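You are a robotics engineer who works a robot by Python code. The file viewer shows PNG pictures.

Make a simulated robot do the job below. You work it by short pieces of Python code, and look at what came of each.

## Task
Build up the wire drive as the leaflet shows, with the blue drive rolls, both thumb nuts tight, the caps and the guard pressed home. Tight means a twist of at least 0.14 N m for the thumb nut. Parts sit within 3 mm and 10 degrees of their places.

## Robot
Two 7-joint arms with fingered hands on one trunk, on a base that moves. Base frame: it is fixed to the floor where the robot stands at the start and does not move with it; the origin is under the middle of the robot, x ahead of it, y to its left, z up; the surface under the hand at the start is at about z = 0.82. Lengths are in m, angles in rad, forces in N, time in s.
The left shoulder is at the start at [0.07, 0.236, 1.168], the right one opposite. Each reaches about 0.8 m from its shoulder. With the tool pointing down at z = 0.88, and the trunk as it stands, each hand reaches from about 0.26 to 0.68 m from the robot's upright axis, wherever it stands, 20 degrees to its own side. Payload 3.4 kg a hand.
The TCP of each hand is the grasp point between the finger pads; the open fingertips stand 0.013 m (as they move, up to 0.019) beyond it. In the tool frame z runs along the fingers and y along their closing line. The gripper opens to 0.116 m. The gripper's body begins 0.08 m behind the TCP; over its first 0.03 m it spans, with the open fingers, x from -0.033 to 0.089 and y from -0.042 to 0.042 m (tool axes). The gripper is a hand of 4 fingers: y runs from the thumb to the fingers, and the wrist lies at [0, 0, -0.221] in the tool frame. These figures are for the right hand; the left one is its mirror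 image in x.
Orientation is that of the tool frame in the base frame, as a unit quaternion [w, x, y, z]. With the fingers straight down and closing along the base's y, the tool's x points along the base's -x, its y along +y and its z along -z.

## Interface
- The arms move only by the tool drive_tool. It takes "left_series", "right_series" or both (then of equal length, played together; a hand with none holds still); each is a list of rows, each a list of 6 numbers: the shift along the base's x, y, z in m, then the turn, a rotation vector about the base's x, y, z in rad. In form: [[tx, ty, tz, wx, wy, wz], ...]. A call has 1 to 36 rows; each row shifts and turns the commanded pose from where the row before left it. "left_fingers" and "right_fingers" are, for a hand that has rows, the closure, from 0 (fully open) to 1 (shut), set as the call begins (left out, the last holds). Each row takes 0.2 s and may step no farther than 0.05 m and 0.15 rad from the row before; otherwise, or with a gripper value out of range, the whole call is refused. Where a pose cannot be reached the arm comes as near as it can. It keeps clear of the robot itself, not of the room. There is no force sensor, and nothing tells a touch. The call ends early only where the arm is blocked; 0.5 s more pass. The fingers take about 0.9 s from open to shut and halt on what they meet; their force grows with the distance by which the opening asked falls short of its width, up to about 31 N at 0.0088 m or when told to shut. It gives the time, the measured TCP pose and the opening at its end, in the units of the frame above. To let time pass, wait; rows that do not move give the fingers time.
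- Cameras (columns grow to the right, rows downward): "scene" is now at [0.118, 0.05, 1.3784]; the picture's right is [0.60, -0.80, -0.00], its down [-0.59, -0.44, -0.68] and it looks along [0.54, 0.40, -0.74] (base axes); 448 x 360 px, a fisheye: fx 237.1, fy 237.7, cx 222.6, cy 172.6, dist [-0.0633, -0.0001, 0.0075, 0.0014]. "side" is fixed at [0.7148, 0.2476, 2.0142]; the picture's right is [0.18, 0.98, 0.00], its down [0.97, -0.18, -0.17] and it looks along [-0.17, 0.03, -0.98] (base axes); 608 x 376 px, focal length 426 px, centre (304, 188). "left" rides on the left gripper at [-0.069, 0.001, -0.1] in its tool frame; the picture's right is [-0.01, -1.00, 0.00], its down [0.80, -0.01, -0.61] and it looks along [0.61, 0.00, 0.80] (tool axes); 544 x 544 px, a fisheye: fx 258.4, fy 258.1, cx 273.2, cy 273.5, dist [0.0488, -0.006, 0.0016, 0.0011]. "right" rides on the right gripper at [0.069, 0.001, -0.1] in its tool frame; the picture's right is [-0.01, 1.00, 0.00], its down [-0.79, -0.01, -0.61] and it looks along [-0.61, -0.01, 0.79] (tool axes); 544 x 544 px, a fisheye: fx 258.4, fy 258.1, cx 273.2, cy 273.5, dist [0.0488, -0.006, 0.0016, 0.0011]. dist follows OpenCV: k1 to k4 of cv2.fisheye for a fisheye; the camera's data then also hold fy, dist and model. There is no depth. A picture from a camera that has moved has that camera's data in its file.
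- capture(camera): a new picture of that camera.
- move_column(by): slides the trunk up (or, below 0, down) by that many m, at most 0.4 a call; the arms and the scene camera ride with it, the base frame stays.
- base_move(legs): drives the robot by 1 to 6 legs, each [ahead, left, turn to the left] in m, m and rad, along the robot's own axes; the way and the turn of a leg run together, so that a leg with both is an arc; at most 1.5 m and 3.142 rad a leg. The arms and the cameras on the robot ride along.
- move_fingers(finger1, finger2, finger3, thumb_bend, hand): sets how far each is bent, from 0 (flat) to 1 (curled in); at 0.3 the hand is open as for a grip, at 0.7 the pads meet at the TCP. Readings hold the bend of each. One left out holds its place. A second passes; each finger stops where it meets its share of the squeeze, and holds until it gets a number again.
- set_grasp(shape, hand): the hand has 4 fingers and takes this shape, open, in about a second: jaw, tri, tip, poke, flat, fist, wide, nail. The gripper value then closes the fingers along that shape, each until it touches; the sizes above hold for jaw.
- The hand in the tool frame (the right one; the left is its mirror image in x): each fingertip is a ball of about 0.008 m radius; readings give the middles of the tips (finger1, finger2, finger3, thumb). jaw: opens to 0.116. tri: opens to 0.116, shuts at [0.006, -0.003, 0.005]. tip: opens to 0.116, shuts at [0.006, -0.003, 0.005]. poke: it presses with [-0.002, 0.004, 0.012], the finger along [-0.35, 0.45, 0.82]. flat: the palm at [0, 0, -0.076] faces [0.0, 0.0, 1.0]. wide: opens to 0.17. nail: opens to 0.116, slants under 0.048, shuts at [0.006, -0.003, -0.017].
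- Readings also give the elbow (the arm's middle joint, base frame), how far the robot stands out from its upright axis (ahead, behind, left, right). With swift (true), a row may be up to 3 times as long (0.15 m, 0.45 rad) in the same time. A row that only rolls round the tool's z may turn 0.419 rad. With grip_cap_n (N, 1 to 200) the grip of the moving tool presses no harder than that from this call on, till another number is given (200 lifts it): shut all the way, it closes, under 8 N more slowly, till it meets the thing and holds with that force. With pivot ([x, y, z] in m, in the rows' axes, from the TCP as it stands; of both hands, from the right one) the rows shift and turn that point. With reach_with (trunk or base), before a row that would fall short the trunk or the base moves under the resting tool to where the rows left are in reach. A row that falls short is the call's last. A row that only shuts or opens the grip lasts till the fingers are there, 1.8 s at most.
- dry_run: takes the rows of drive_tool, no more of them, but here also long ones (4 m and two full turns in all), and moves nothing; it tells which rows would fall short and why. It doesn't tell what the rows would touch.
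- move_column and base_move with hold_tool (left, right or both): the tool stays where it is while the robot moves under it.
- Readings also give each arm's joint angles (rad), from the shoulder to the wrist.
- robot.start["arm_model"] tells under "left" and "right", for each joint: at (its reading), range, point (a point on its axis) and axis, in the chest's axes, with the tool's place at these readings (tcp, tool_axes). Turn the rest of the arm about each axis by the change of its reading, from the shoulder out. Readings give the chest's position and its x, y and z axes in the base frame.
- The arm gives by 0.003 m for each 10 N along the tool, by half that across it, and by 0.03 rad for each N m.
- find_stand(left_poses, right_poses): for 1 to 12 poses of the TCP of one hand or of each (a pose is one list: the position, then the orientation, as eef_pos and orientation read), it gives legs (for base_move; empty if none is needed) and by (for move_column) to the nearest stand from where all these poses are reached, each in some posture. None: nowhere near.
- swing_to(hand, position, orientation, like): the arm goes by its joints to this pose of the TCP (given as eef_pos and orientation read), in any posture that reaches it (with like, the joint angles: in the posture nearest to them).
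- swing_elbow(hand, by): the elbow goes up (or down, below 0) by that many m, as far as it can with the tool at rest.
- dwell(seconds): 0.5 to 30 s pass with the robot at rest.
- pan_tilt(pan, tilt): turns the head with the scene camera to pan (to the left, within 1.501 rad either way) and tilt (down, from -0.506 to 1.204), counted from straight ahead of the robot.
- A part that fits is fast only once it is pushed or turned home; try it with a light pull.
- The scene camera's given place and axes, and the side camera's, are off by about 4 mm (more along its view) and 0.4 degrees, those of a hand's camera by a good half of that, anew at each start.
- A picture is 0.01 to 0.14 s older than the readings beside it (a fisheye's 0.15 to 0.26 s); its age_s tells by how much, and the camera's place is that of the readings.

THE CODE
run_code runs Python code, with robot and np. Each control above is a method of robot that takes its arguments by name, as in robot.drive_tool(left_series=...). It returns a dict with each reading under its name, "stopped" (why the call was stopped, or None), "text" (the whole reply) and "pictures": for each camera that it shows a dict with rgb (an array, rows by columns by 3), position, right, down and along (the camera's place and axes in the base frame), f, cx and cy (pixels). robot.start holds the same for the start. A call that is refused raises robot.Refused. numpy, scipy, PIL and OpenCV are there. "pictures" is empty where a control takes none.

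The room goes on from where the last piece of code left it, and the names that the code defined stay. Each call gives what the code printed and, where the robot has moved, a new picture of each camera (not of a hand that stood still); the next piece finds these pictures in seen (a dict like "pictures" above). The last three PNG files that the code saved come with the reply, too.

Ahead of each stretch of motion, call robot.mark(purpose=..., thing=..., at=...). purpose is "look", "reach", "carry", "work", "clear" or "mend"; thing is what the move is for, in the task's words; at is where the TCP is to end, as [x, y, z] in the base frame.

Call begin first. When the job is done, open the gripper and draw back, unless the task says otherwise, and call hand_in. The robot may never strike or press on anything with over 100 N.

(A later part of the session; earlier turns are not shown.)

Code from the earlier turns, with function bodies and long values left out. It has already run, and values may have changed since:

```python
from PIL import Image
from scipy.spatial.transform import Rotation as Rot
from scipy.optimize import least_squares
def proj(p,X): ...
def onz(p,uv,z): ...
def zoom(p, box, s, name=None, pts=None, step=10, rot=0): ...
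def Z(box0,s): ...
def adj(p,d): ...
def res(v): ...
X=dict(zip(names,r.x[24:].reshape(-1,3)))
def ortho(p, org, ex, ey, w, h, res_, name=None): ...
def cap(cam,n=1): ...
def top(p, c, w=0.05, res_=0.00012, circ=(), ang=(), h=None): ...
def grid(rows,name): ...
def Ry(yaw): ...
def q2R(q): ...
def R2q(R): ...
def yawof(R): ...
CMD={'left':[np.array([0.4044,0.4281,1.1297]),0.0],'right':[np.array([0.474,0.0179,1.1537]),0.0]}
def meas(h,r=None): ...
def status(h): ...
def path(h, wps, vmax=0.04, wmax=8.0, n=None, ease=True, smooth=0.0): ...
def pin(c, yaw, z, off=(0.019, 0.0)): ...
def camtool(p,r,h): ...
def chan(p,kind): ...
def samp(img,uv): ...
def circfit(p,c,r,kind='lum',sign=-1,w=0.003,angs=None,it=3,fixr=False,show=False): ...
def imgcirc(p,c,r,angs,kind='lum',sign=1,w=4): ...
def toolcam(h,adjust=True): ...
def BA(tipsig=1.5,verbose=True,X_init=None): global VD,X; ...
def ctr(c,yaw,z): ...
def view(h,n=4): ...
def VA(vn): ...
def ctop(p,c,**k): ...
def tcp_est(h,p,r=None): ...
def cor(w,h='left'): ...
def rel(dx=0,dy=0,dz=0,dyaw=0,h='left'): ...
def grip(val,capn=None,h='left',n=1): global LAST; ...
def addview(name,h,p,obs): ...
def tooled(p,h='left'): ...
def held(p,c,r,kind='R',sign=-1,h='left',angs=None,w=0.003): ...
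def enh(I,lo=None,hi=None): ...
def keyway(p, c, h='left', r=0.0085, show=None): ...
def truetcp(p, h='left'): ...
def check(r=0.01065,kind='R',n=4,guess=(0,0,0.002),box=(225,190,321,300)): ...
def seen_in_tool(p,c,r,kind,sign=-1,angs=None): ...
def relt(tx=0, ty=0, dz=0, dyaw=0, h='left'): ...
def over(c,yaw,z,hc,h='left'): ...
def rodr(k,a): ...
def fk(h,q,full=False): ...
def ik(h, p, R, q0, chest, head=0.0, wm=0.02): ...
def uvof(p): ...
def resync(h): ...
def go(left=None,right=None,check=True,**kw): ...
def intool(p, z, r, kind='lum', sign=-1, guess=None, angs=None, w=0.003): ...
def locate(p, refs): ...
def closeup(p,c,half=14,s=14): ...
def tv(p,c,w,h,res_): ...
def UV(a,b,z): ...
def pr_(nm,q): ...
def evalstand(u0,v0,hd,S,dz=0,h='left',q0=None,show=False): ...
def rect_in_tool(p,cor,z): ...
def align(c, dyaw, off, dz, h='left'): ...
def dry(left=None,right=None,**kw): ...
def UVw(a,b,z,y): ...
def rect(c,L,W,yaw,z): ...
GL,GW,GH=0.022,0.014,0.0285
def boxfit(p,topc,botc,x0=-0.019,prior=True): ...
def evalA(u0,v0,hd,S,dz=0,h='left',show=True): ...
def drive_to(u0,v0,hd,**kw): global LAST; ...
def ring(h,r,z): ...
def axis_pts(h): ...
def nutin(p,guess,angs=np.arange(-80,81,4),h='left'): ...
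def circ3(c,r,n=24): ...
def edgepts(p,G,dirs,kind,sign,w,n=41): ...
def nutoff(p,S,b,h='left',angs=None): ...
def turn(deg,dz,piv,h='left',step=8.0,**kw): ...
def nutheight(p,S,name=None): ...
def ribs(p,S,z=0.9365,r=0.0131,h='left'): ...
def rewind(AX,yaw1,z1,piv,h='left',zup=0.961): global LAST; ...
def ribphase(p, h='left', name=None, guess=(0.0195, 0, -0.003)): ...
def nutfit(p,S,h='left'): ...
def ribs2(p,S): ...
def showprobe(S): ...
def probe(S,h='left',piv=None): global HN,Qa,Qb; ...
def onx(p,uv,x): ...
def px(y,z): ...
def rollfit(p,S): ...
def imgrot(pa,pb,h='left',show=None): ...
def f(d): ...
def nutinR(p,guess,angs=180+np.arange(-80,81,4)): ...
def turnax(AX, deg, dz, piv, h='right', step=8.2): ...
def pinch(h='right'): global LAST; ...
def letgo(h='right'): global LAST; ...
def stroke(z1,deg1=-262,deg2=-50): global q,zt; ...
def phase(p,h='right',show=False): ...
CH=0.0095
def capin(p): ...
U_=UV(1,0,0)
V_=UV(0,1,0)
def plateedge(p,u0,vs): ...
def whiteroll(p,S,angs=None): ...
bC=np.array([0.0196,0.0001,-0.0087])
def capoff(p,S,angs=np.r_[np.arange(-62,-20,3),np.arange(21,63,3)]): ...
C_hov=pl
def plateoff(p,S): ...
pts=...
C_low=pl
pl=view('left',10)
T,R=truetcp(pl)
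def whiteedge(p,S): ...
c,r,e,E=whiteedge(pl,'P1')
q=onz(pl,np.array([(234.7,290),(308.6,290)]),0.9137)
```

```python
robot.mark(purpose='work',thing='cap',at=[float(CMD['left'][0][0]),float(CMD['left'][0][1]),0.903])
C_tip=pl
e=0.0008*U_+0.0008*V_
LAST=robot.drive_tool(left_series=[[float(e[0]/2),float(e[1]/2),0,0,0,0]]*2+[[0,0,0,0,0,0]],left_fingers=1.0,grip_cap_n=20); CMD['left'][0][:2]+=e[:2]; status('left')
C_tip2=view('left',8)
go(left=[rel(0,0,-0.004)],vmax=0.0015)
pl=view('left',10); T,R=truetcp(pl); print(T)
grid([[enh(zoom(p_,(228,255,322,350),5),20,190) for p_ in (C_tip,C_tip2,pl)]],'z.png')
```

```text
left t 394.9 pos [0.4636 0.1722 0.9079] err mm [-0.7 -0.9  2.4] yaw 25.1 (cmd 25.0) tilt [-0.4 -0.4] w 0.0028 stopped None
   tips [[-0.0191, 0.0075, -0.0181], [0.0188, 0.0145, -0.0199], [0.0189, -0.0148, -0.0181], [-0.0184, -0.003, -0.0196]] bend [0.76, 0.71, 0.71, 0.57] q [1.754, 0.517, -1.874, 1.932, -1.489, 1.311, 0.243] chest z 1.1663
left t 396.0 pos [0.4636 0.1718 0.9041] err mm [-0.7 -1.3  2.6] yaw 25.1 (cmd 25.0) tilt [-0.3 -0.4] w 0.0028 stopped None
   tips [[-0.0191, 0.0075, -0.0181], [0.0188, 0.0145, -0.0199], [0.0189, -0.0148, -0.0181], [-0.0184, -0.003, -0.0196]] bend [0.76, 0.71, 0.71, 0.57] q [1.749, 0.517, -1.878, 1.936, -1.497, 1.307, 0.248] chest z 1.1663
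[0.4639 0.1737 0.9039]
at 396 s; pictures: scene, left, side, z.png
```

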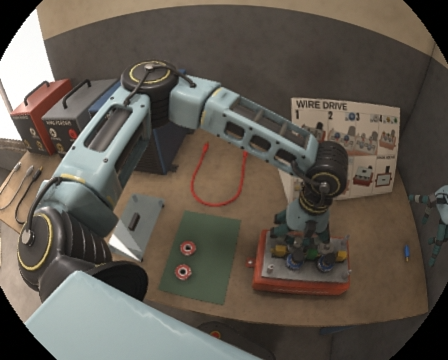

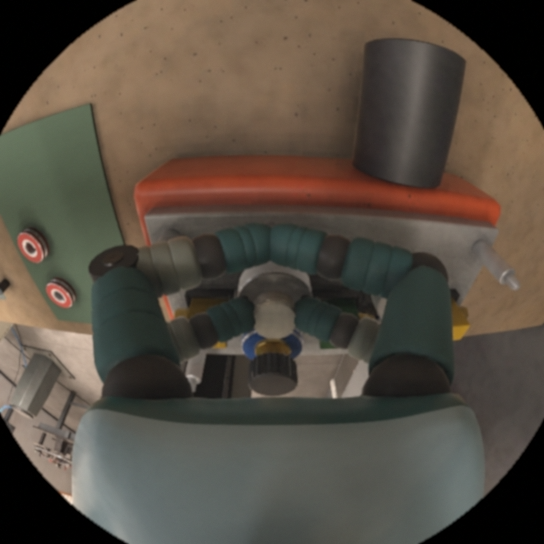

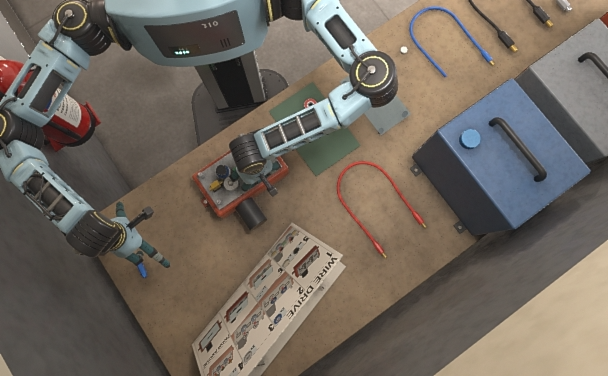

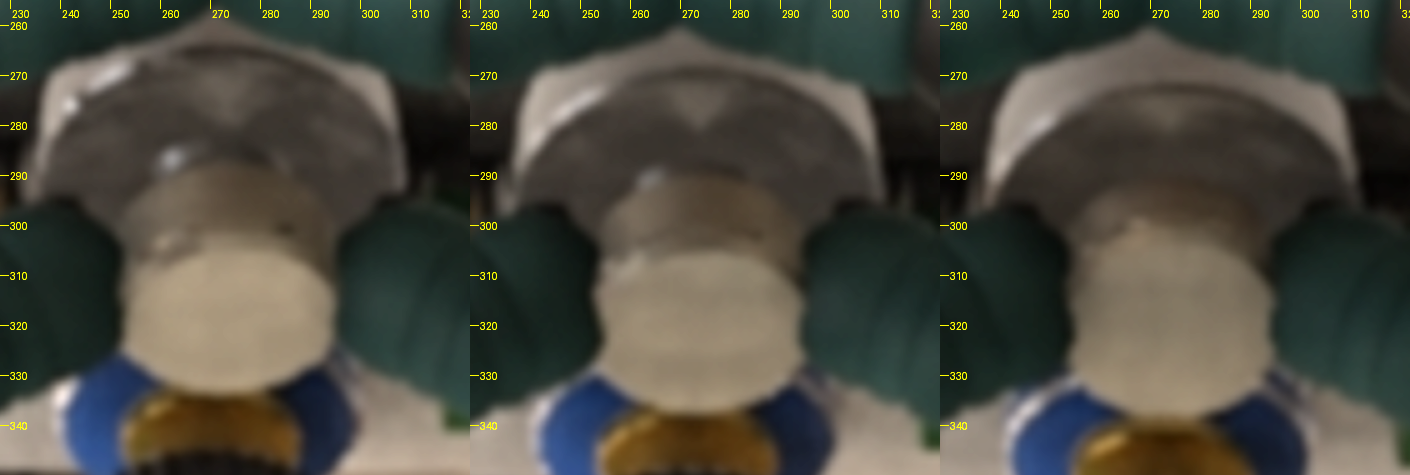

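```python
def pinintool(p,S,row0=None):
    T,R=truetcp(p); c,r,e,E=circfit(p,np.r_[X[S][:2],0.9137]-0.0005*U_,0.01715,'lum',1,angs=25+np.r_[np.arange(-70,71,4)],w=0.003,show=True,fixr=True)
    Ep=plateedge(p,0.512,uvof(X[S])[1]+np.linspace(-0.02,0.02,9)); ue=np.median([uvof(x)[0] for x in onz(p,Ep,0.895)])
    t=R.inv().apply(np.r_[c[:2],0.922]-T); print('TCP z %.4f'%T[2],'pin tip in tool',t.round(4),'e %.2f'%e,' plate edge - roll %.1f mm'%((ue-uvof(c)[0])*1e3)); return t
for p_ in (C_low,C_tip,C_tip2,pl): pinintool(p_,'P1')
def capmodel(c,pitch,roll=0):
    Rr=Rot.from_euler('yx',[pitch,roll],degrees=True)
    return np.r_[c+Rr.apply(circ3([0,0,0],0.0094)),c+Rr.apply(circ3([0,0,CH],0.0104)[6:19])]
tp=tooled(pl)
def f(a):
    M=proj(tp,capmodel(np.array([a[0],0,a[1]])*1e-3,a[2])); return [M[0,1]-338.5,M[12,1]-302.5,M[24+6,1]-292,(a[1]+21.5)/1.5*0.5]
r=least_squares(f,[20,-21,0]); print(r.x,r.fun); c=np.array([r.x[0],0,r.x[1]])*1e-3
print('foot centre',c+Rot.from_euler('y',r.x[2],degrees=True).apply([0,0,CH]))
Image.fromarray(enh(zoom(pl,(225,255,325,350),9,pts=proj(tp,capmodel(c,r.x[2]))),20,170)).save('z.png')
```

```text
TCP z 0.9165 pin tip in tool [ 0.0185 -0.0022 -0.0055] e 0.38  plate edge - roll 36.9 mm
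TCP z 0.9085 pin tip in tool [ 0.0174  0.0006 -0.0134] e 0.12  plate edge - roll 37.5 mm
TCP z 0.9068 pin tip in tool [ 0.0186 -0.0002 -0.0151] e 0.10  plate edge - roll 37.7 mm
TCP z 0.9039 pin tip in tool [ 0.0181 -0.0006 -0.0181] e 0.12  plate edge - roll 37.5 mm
[ 20.3224 -21.6282  18.8434] [-0.0273 -0.0037  0.0264 -0.0427]
foot centre [ 0.0234  0.     -0.0126]
at 396 s; pictures: z.png
```

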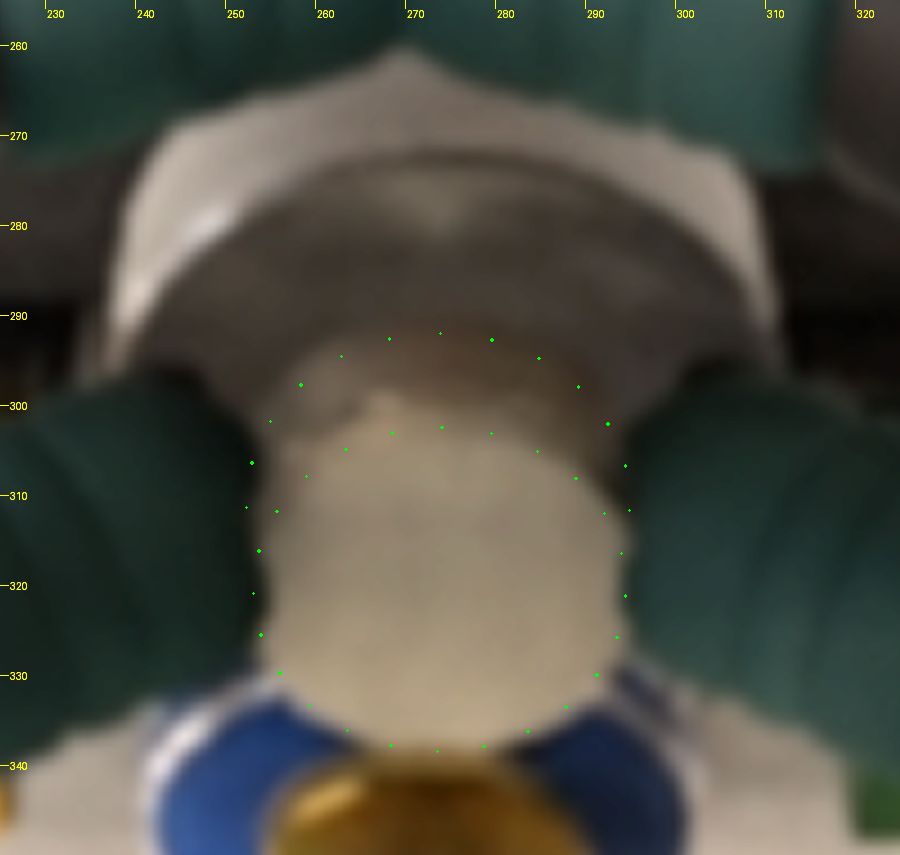

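```python
C_tilt=pl
go(left=[relt(0.002,0,0.0003)],vmax=0.0007)
pl=view('left',10); pinintool(pl,'P1')
grid([[enh(zoom(p_,(228,255,322,350),7),20,190) for p_ in (C_tilt,pl)]],'z.png')
```

```text
left t 397.2 pos [0.4626 0.172  0.9043] err mm [ 0.1 -0.3  2.5] yaw 25.2 (cmd 25.0) tilt [-0.2 -0.5] w 0.0028 stopped None
   tips [[-0.0191, 0.0075, -0.0181], [0.0188, 0.0145, -0.0199], [0.0189, -0.0148, -0.0181], [-0.0184, -0.003, -0.0196]] bend [0.76, 0.71, 0.71, 0.57] q [1.747, 0.517, -1.878, 1.937, -1.499, 1.306, 0.251] chest z 1.1663
TCP z 0.9048 pin tip in tool [ 0.0191 -0.0008 -0.017 ] e 0.15  plate edge - roll 38.2 mm
at 397 s; pictures: scene, side, z.png
```

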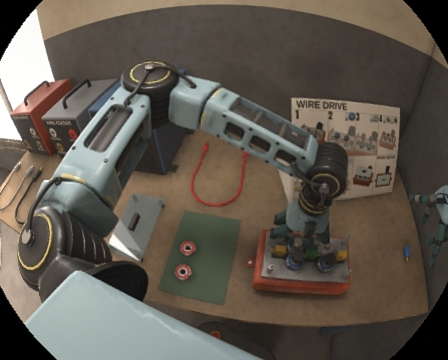

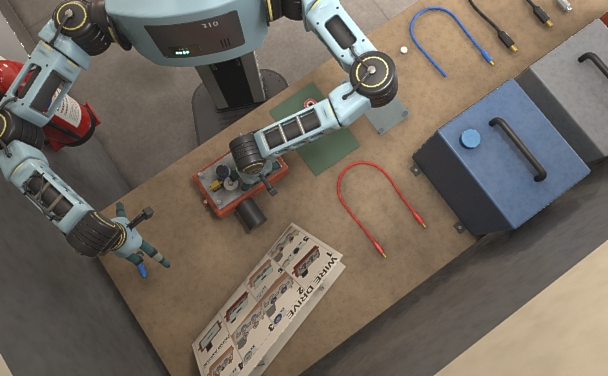

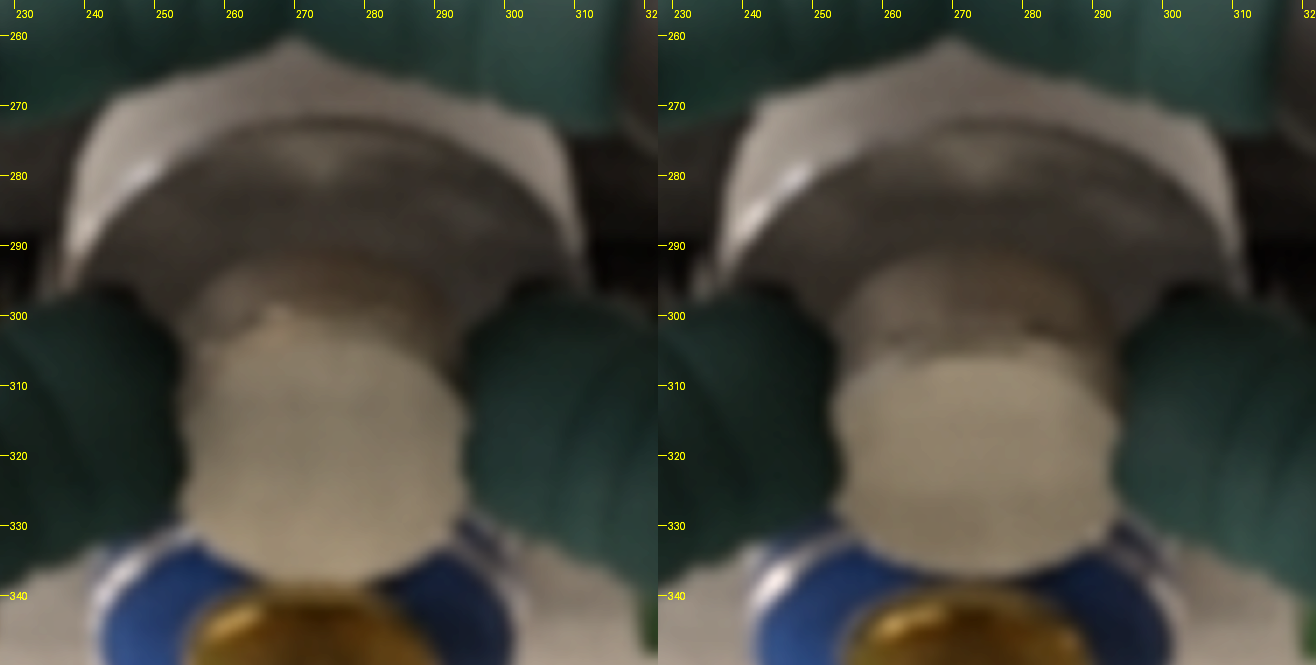

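```python
C_up=pl
grip(0.76)
C_free=view('left',10); pinintool(C_free,'P1')
CMD['left'][0][2]=(LAST['left_eef_pos'][2]+truetcp(C_free)[0][2])/2
go(left=[rel(0,0,0.020)],vmax=0.008)
pl=view('left',10); pinintool(pl,'P1')
grid([[enh(zoom(p_,(228,250,322,350),5),20,190) for p_ in (C_up,C_free,pl)]],'z.png')
```

```text
left t 398.7 pos [0.4623 0.1714 0.9034] err mm [-0.2 -0.9  1.6] yaw 25.2 (cmd 25.0) tilt [-0.2 -0.3] w 0.0298 stopped None
   tips [[-0.0189, 0.0225, -0.0168], [0.0191, 0.0239, -0.0159], [0.0186, -0.0231, -0.0173], [-0.0196, -0.0217, -0.0185]] bend [0.65, 0.62, 0.63, 0.48] q [1.747, 0.515, -1.878, 1.939, -1.501, 1.306, 0.255] chest z 1.1663
TCP z 0.9038 pin tip in tool [ 0.0202  0.0013 -0.0181] e 0.32  plate edge - roll 39.8 mm
left t 400.2 pos [0.4622 0.1734 0.9219] err mm [-0.3  1.1 -1.7] yaw 25.1 (cmd 25.0) tilt [-0.3 -0.4] w 0.0277 stopped None
   tips [[-0.0189, 0.0225, -0.0168], [0.0192, 0.0216, -0.018], [0.0192, -0.0221, -0.0164], [-0.0196, -0.0217, -0.0185]] bend [0.65, 0.64, 0.65, 0.48] q [1.778, 0.527, -1.848, 1.948, -1.463, 1.34, 0.248] chest z 1.1663
TCP z 0.9224 pin tip in tool [0.0181 0.0006 0.0005] e 0.09  plate edge - roll 38.4 mm
at 400 s; pictures: scene, left, side, z.png
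```

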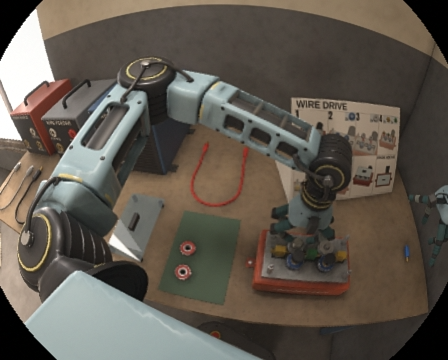

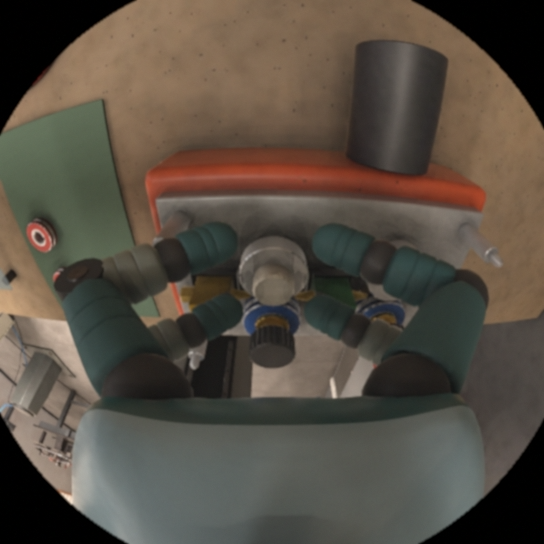

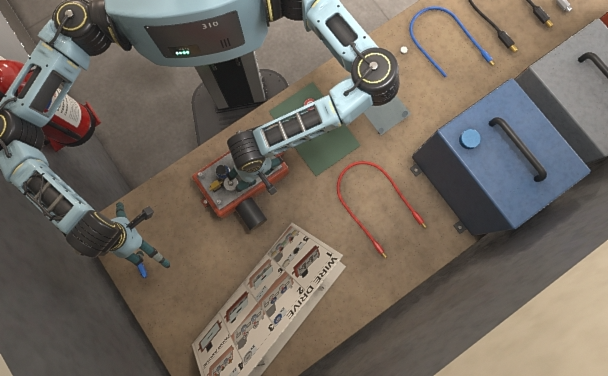

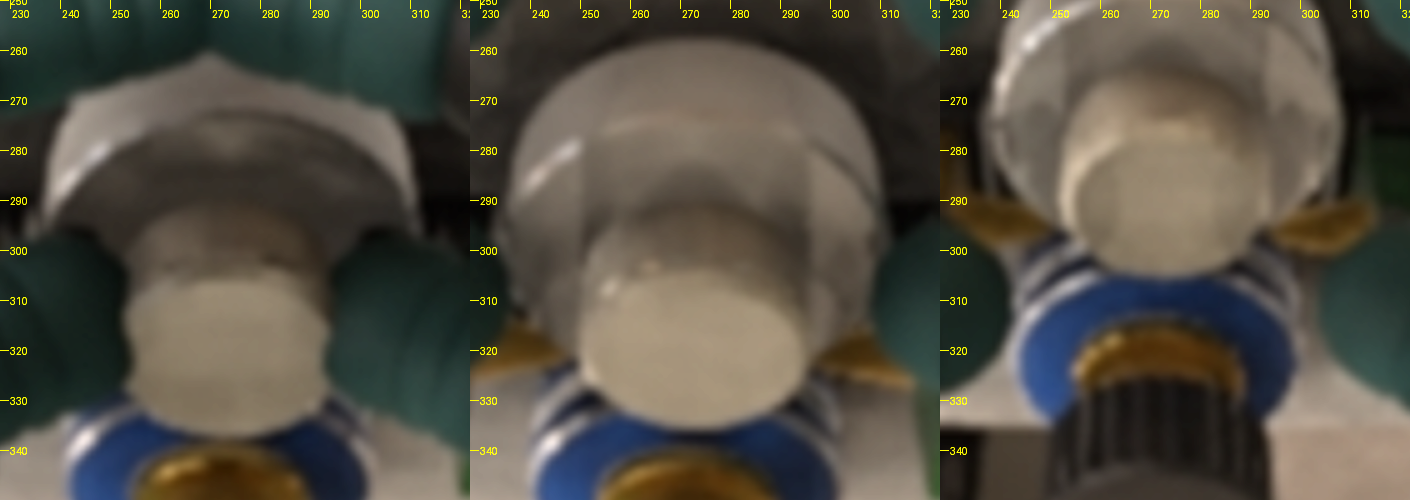

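```python
def capheight(p,S,name=None):
    # height of the cap's top, taken as centred on the roll
    az=np.degrees(np.arctan2(*(np.asarray(p['position'])-X[S])[[1,0]]))
    c,r,e,E0=circfit(p,np.r_[X[S][:2],0.9137],0.0183,'lum',-1,angs=az+np.r_[np.arange(88,140,3),np.arange(221,273,3)],w=0.003,show=True,fixr=True)
    a=np.radians(az+180+np.arange(-35,36,3)); dirs=np.stack([np.cos(a),np.sin(a),0*a],1); z=0.926
    for w in (0.006,0.002):
        E=edgepts(p,np.r_[c[:2],z]+0.0095*dirs,dirs,'R',-1,w,81)
        f=least_squares(lambda q:(np.linalg.norm((onz(p,E,q[0]*1e-3)-c)[:,:2],axis=1)-0.0095)*1e3,[z*1e3],loss='cauchy',f_scale=0.2); z=f.x[0]*1e-3
    print('cap top z %.4f'%z,'roll e %.2f'%e)
    if name:
        m=proj(p,c); Image.fromarray(enh(zoom(p,(int(m[0])-50,int(m[1])-45,int(m[0])+50,int(m[1])+50),9,pts=np.r_[E,proj(p,E0)]),20,200)).save(name)
    return z
C_on=pl; capheight(pl,'P1','u.png')
grip(1.0,20)
go(left=[relt(-0.0005,0.0004,-0.017)],vmax=0.003)
pl=view('left',10); print(truetcp(pl)[0])
Image.fromarray(enh(zoom(pl,(200,240,350,360),7),20,190)).save('z.png')
```

```text
cap top z 0.9255 roll e 0.16
left t 402.1 pos [0.4623 0.1735 0.922 ] err mm [-0.2  1.2 -1.6] yaw 25.1 (cmd 25.0) tilt [-0.1 -0.4] w 0.0 stopped None
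   tips [[-0.0187, 0.006, -0.0171], [0.0193, 0.0059, -0.0186], [0.0189, -0.0042, -0.0187], [-0.0194, -0.0033, -0.0177]] bend [0.76, 0.77, 0.77, 0.57] q [1.778, 0.527, -1.847, 1.948, -1.463, 1.342, 0.248] chest z 1.1663
left t 403.9 pos [0.4615 0.172  0.9142] err mm [-1.3 -0.8  7.6] yaw 25.2 (cmd 25.0) tilt [-0.3 -0.7] w 0.0 stopped None
   tips [[-0.0192, 0.0061, -0.0186], [0.0189, 0.0054, -0.0199], [0.0191, -0.0038, -0.02], [-0.0194, -0.0033, -0.0177]] bend [0.76, 0.77, 0.78, 0.57] q [1.756, 0.525, -1.859, 1.939, -1.48, 1.323, 0.243] chest z 1.1657
[0.4636 0.172  0.9136]
at 404 s; pictures: scene, left, side, u.png, z.png
```

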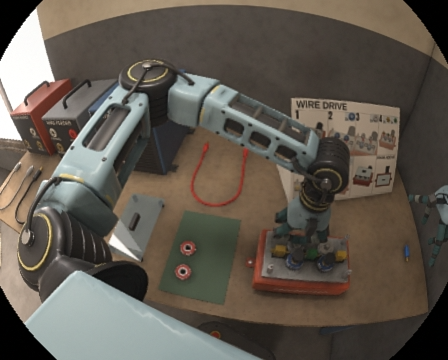

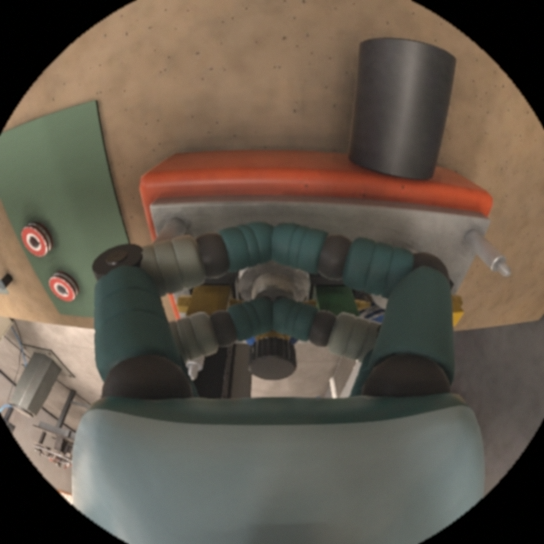

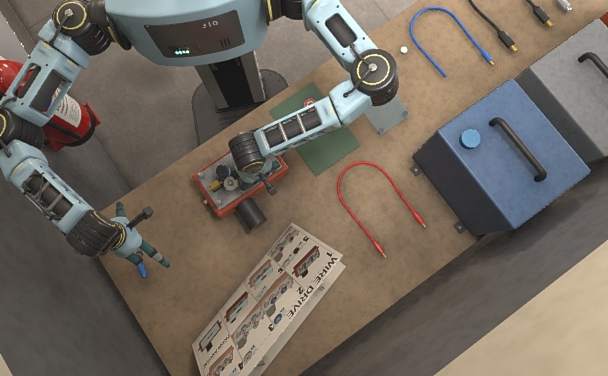

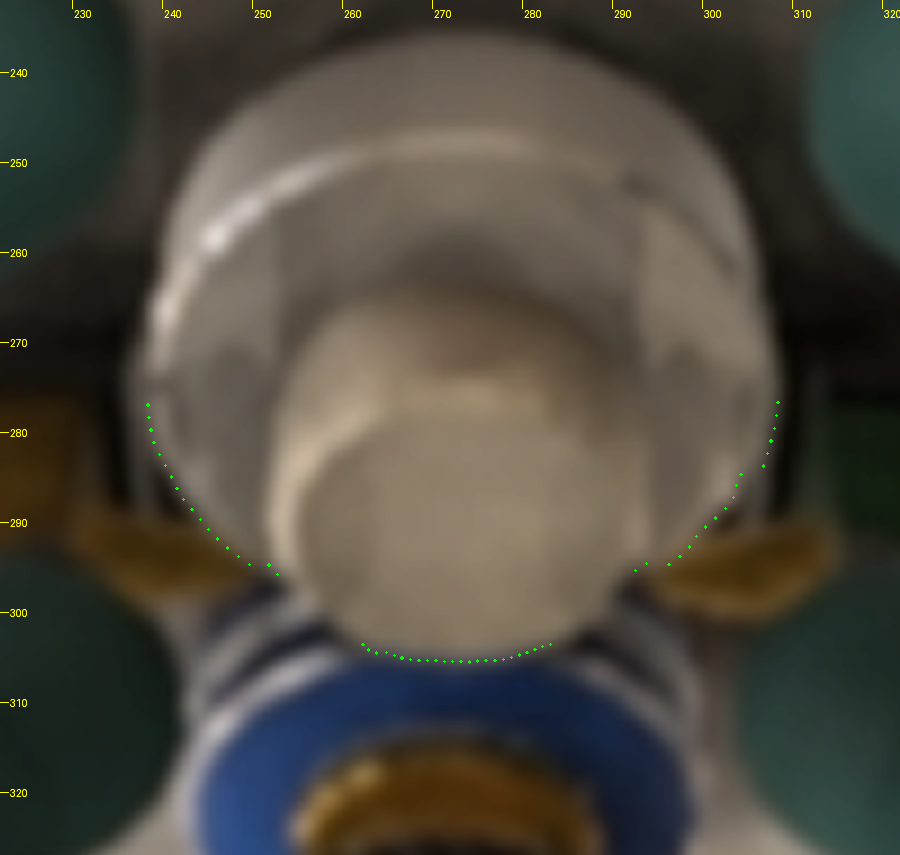

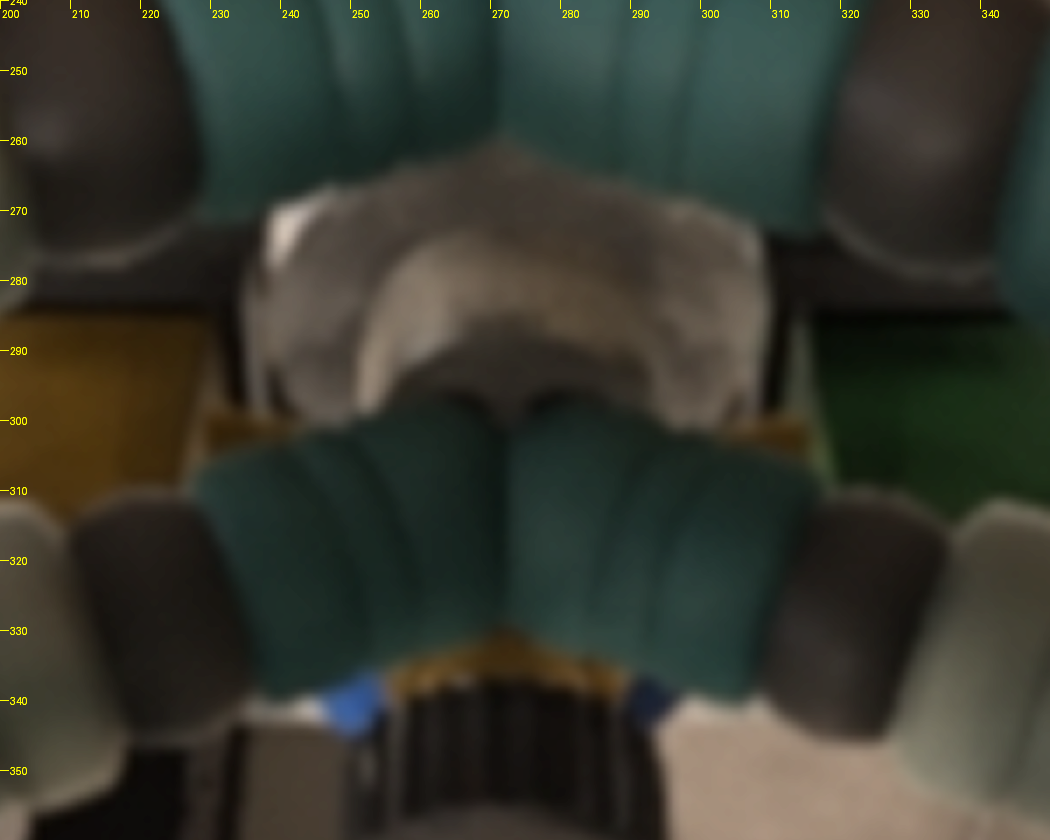

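```python
C_p1=pl
go(left=[rel(0,0,-0.005)],vmax=0.002)
pl=view('left',10); print(truetcp(pl)[0]); imgrot(C_p1,pl)
grid([[enh(zoom(p_,(225,250,325,320),7),20,150) for p_ in (C_p1,pl)]],'z.png')
```

```text
left t 405.0 pos [0.4639 0.1722 0.9111] err mm [ 1.1 -0.6  9.5] yaw 25.1 (cmd 25.0) tilt [-0.5 -0.8] w 0.0 stopped None
   tips [[-0.0192, 0.0061, -0.0186], [0.019, 0.0056, -0.0222], [0.019, -0.0043, -0.0224], [-0.0194, -0.0033, -0.0177]] bend [0.76, 0.78, 0.78, 0.57] q [1.749, 0.524, -1.859, 1.932, -1.482, 1.319, 0.237] chest z 1.1673
[0.462  0.1729 0.912 ]
60 pts; shift mm [-0.1  -0.68 -2.65] turn deg [0.03 0.05 0.02] med res 0.10
at 405 s; pictures: scene, side, z.png
```

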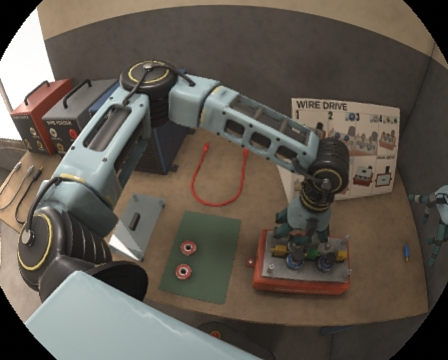

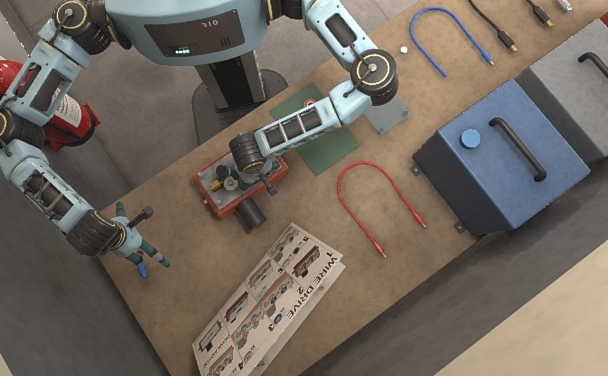

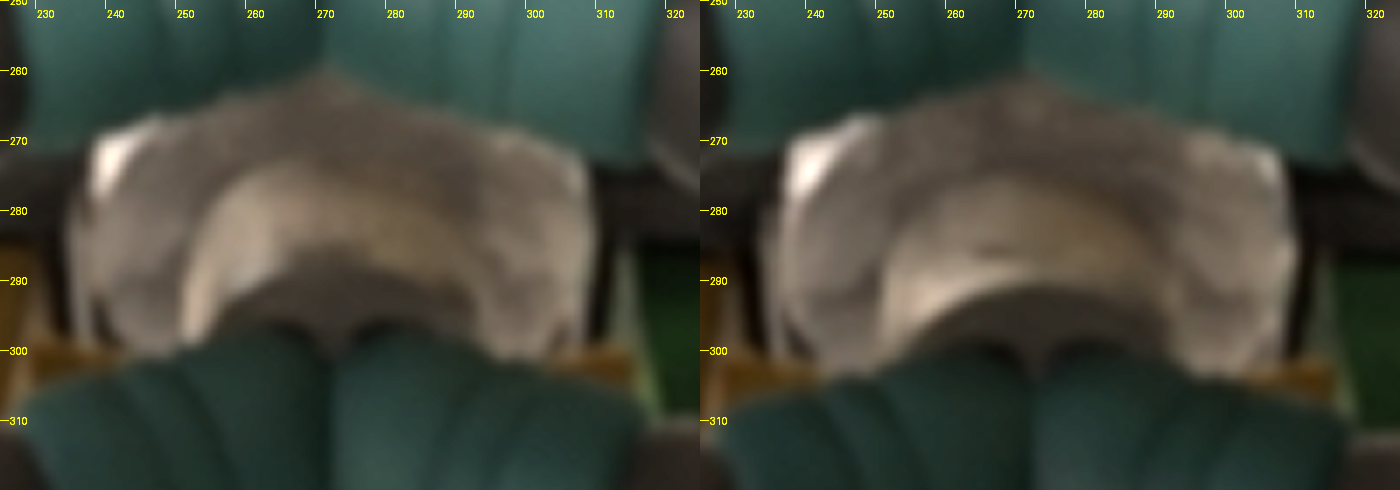

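```python
go(left=[rel(0,0,0.0205)],vmax=0.006)
grip(0.76)
pl=view('left',10); pinintool(pl,'P1'); capheight(pl,'P1','u.png'); imgrot(C_on,pl)
grid([[enh(zoom(p_,(228,230,322,325),7),20,200) for p_ in (C_on,pl)]],'z.png')
```

```text
left t 406.7 pos [0.4614 0.1723 0.9223] err mm [-1.4 -0.5  0.2] yaw 25.2 (cmd 25.0) tilt [-0.3 -0.4] w 0.0 stopped None
   tips [[-0.0192, 0.0061, -0.0186], [0.0192, 0.0053, -0.0187], [0.0197, -0.0042, -0.018], [-0.0194, -0.0033, -0.0177]] bend [0.76, 0.77, 0.77, 0.57] q [1.772, 0.527, -1.843, 1.95, -1.468, 1.344, 0.251] chest z 1.1659
left t 407.7 pos [0.4615 0.1721 0.9224] err mm [-1.3 -0.7  0.3] yaw 25.1 (cmd 25.0) tilt [-0.3 -0.3] w 0.0278 stopped None
   tips [[-0.0185, 0.0213, -0.0173], [0.0184, 0.0214, -0.0164], [0.0185, -0.0207, -0.0171], [-0.0194, -0.0221, -0.0168]] bend [0.65, 0.65, 0.65, 0.48] q [1.772, 0.525, -1.843, 1.95, -1.468, 1.344, 0.251] chest z 1.1659
TCP z 0.9222 pin tip in tool [0.0177 0.0007 0.0002] e 0.12  plate edge - roll 38.2 mm
cap top z 0.9247 roll e 0.20
65 pts; shift mm [-0.17  0.01  0.52] turn deg [-0.03  0.02  0.01] med res 0.05
at 408 s; pictures: scene, left, side, u.png, z.png
```

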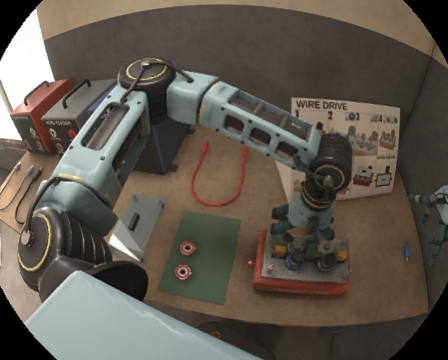

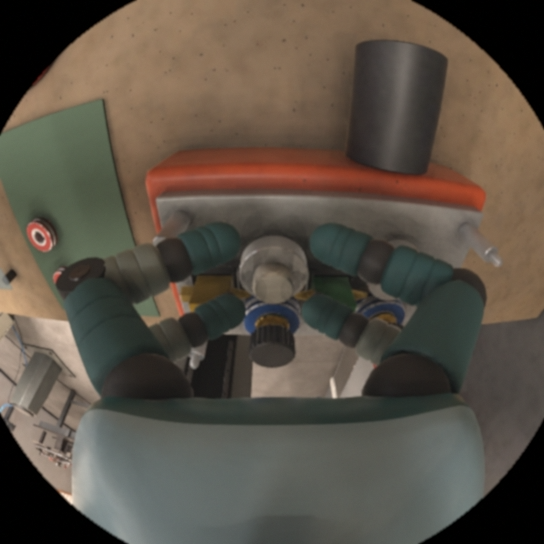

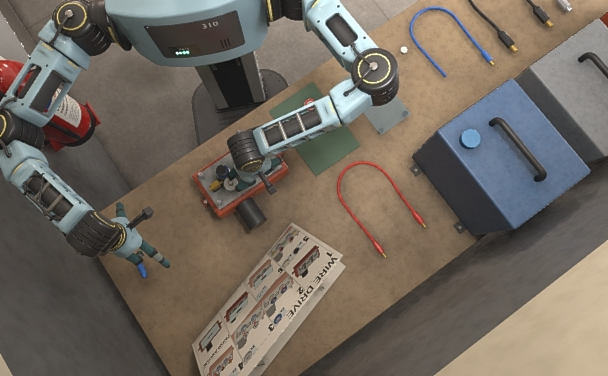

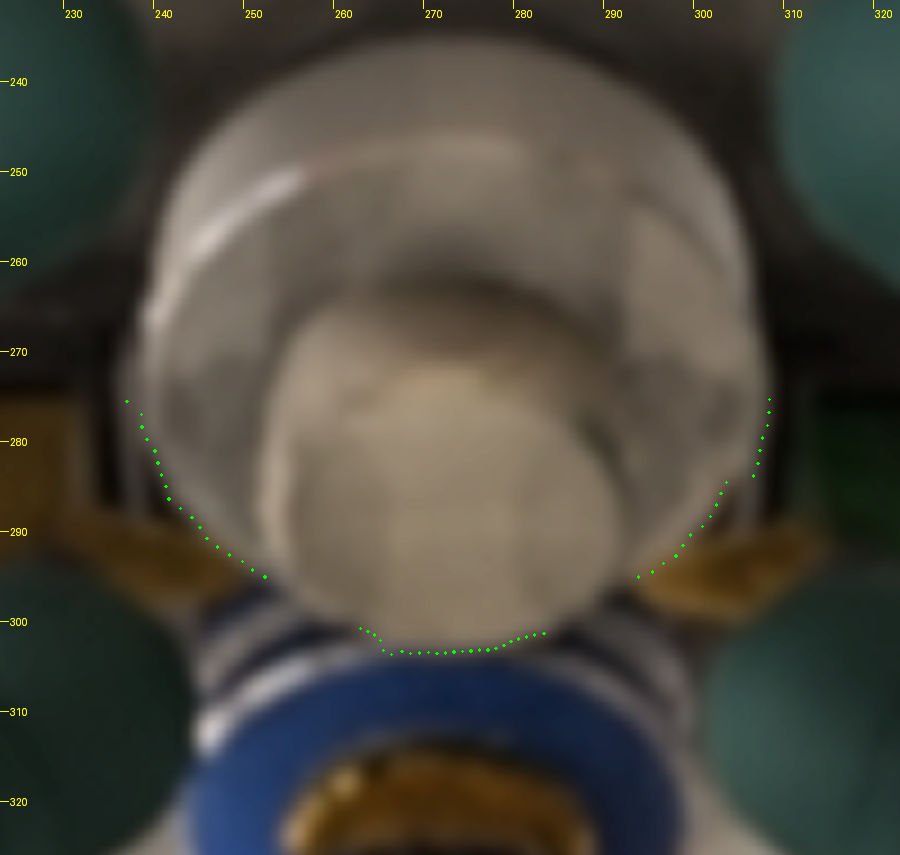

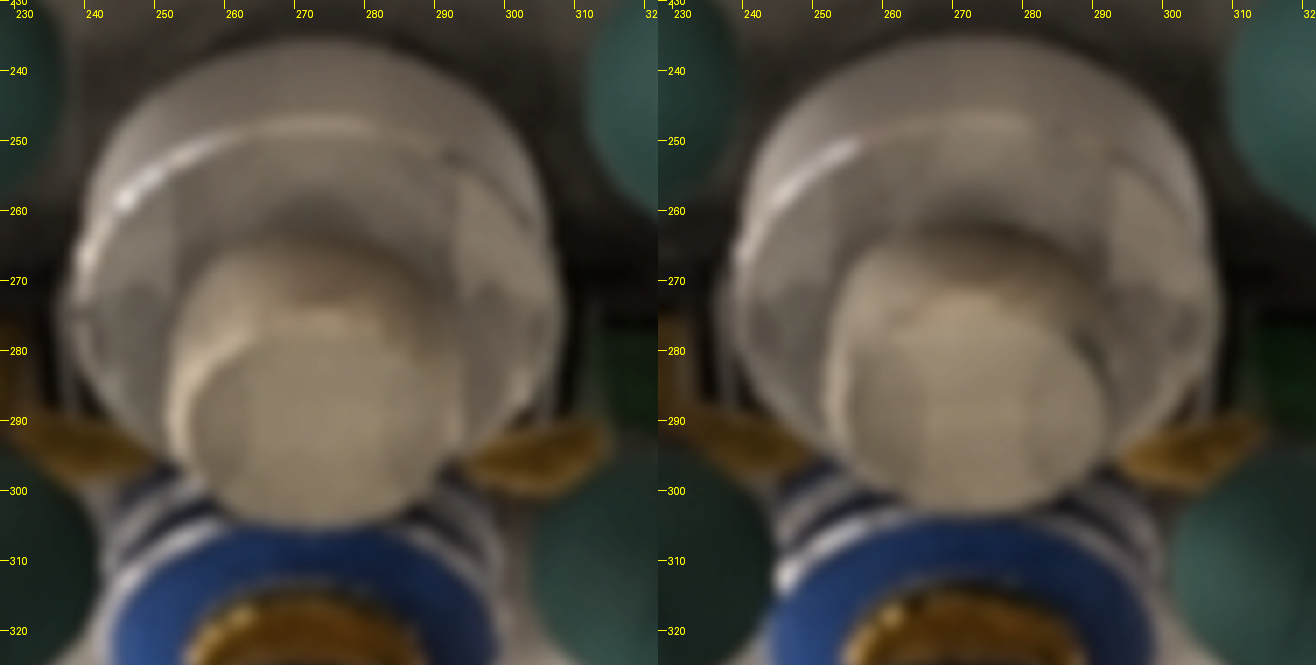

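```python
C_home=pl
go(left=[relt(-0.0005,0.0004,-0.0175)],vmax=0.006)
grip(1.0,5)
pa=view('left',8)
go(left=[rel(0,0,0.0055)],vmax=0.002)
pb=view('left',8); imgrot(pa,pb)
grid([[enh(zoom(p_,(228,250,322,345),7),20,190) for p_ in (pa,pb)]],'z.png')
```

```text
left t 409.0 pos [0.4617 0.1724 0.9048] err mm [-1.4 -1.   0.2] yaw 25.1 (cmd 25.0) tilt [-0.3 -0.3] w 0.0279 stopped None
   tips [[-0.0185, 0.0213, -0.0173], [0.0184, 0.0214, -0.0164], [0.019, -0.0213, -0.0175], [-0.0194, -0.0221, -0.0168]] bend [0.65, 0.64, 0.65, 0.48] q [1.742, 0.522, -1.868, 1.944, -1.504, 1.316, 0.255] chest z 1.1659
left t 414.1 pos [0.4617 0.1721 0.905 ] err mm [-1.4 -1.3  0.4] yaw 25.2 (cmd 25.0) tilt [-0.3 -0.3] w 0.0067 stopped None
   tips [[-0.0195, 0.0067, -0.0179], [0.0187, 0.0195, -0.0171], [0.0182, -0.0199, -0.0169], [-0.0189, -0.0065, -0.018]] bend [0.76, 0.66, 0.66, 0.55] q [1.74, 0.522, -1.866, 1.943, -1.504, 1.316, 0.255] chest z 1.1659
left t 417.9 pos [0.4609 0.1741 0.9102] err mm [-2.2  0.7  0.1] yaw 25.1 (cmd 25.0) tilt [-0.3 -0.3] w 0.0047 stopped None
   tips [[-0.0195, 0.0067, -0.0179], [0.0191, 0.0154, -0.0188], [0.019, -0.0164, -0.0187], [-0.0189, -0.0065, -0.018]] bend [0.76, 0.71, 0.7, 0.55] q [1.747, 0.524, -1.859, 1.946, -1.496, 1.325, 0.255] chest z 1.1659
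58 pts; shift mm [-0.46  0.25  4.9 ] turn deg [-0.39  0.18 -0.03] med res 0.16
at 418 s; pictures: scene, left, side, z.png
```

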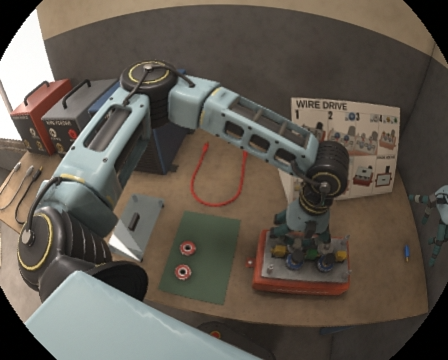

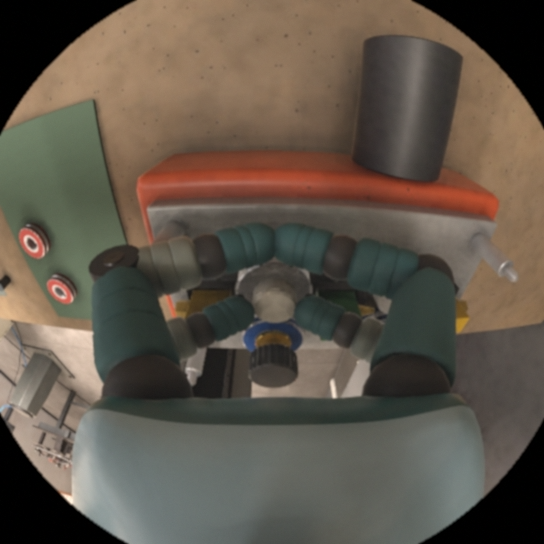

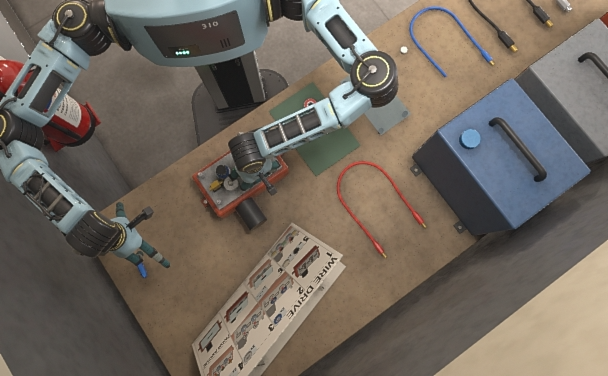

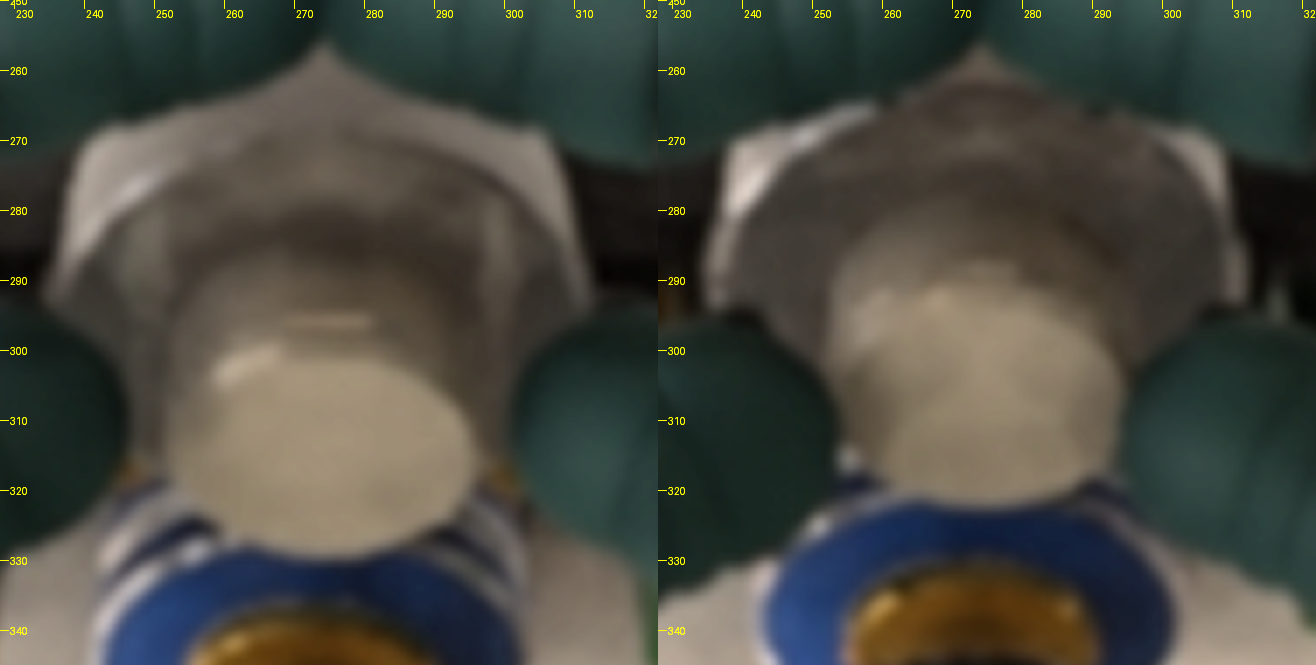

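```python
robot.mark(purpose='mend',thing='cap',at=[float(CMD['left'][0][0]),float(CMD['left'][0][1]),0.907])
go(left=[relt(0.0005,0,-0.0035)],vmax=0.0015,lf=0.80)
robot.mark(purpose='work',thing='cap',at=[float(CMD['left'][0][0]),float(CMD['left'][0][1]),0.912])
grip(1.0,8)
pa=view('left',8); print(truetcp(pa)[0])
Image.fromarray(enh(zoom(pa,(218,250,332,345),8,pts=proj(tooled(pa),np.array(LAST['left_fingertips']))),20,190)).save('z.png')
```

```text
left t 419.7 pos [0.4624 0.173  0.9071] err mm [-0.2 -0.2  0.5] yaw 25.1 (cmd 25.0) tilt [-0.2 -0.3] w 0.0229 stopped None
   tips [[-0.0186, 0.0204, -0.0168], [0.0187, 0.0199, -0.017], [0.0193, -0.019, -0.0165], [-0.0194, -0.0187, -0.0169]] bend [0.67, 0.66, 0.67, 0.48] q [1.744, 0.522, -1.862, 1.944, -1.501, 1.321, 0.255] chest z 1.1659
left t 421.5 pos [0.4625 0.173  0.9066] err mm [-0.1 -0.2  0. ] yaw 25.1 (cmd 25.0) tilt [-0.2 -0.3] w 0.0051 stopped None
   tips [[-0.0184, 0.0063, -0.0187], [0.0191, 0.0151, -0.0174], [0.0189, -0.0173, -0.0181], [-0.019, -0.0054, -0.0188]] bend [0.77, 0.71, 0.7, 0.54] q [1.742, 0.522, -1.864, 1.944, -1.503, 1.319, 0.255] chest z 1.1659
[0.4617 0.1736 0.9069]
at 422 s; pictures: scene, side, z.png
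```

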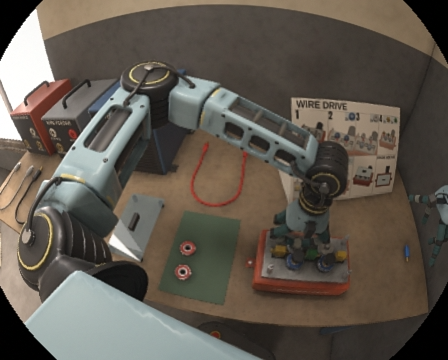

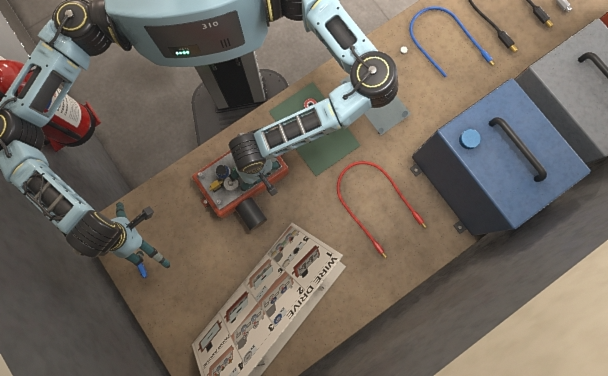

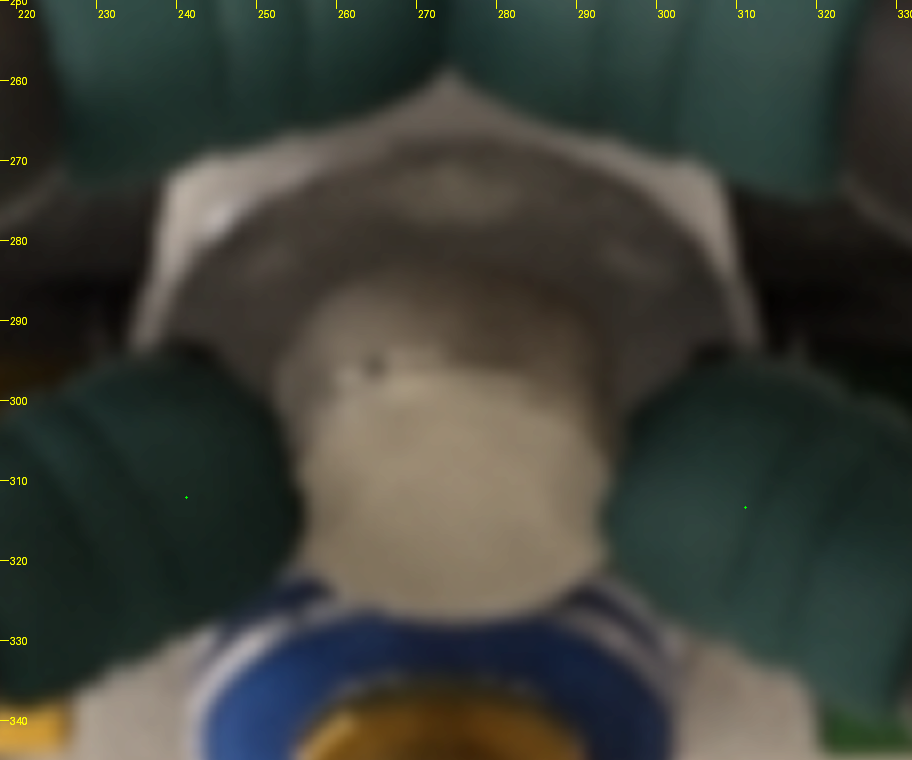

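```python
go(left=[rel(0,0,0.0045)],vmax=0.002)
pb=view('left',8); imgrot(pa,pb)
grid([[enh(zoom(p_,(228,250,322,345),7),20,190) for p_ in (pa,pb)]],'z.png')
```

```text
left t 423.2 pos [0.4621 0.1734 0.9129] err mm [-0.5  0.2  1.8] yaw 25.1 (cmd 25.0) tilt [-0.1 -0.4] w 0.0037 stopped None
   tips [[-0.0191, 0.008, -0.0184], [0.0194, 0.0125, -0.0186], [0.0187, -0.0137, -0.0191], [-0.0188, -0.0062, -0.0177]] bend [0.76, 0.73, 0.72, 0.55] q [1.751, 0.525, -1.854, 1.944, -1.491, 1.33, 0.251] chest z 1.1659
53 pts; shift mm [0.59 0.65 7.02] turn deg [-0.51  0.41 -0.02] med res 0.15
at 423 s; pictures: scene, left, side, z.png
```

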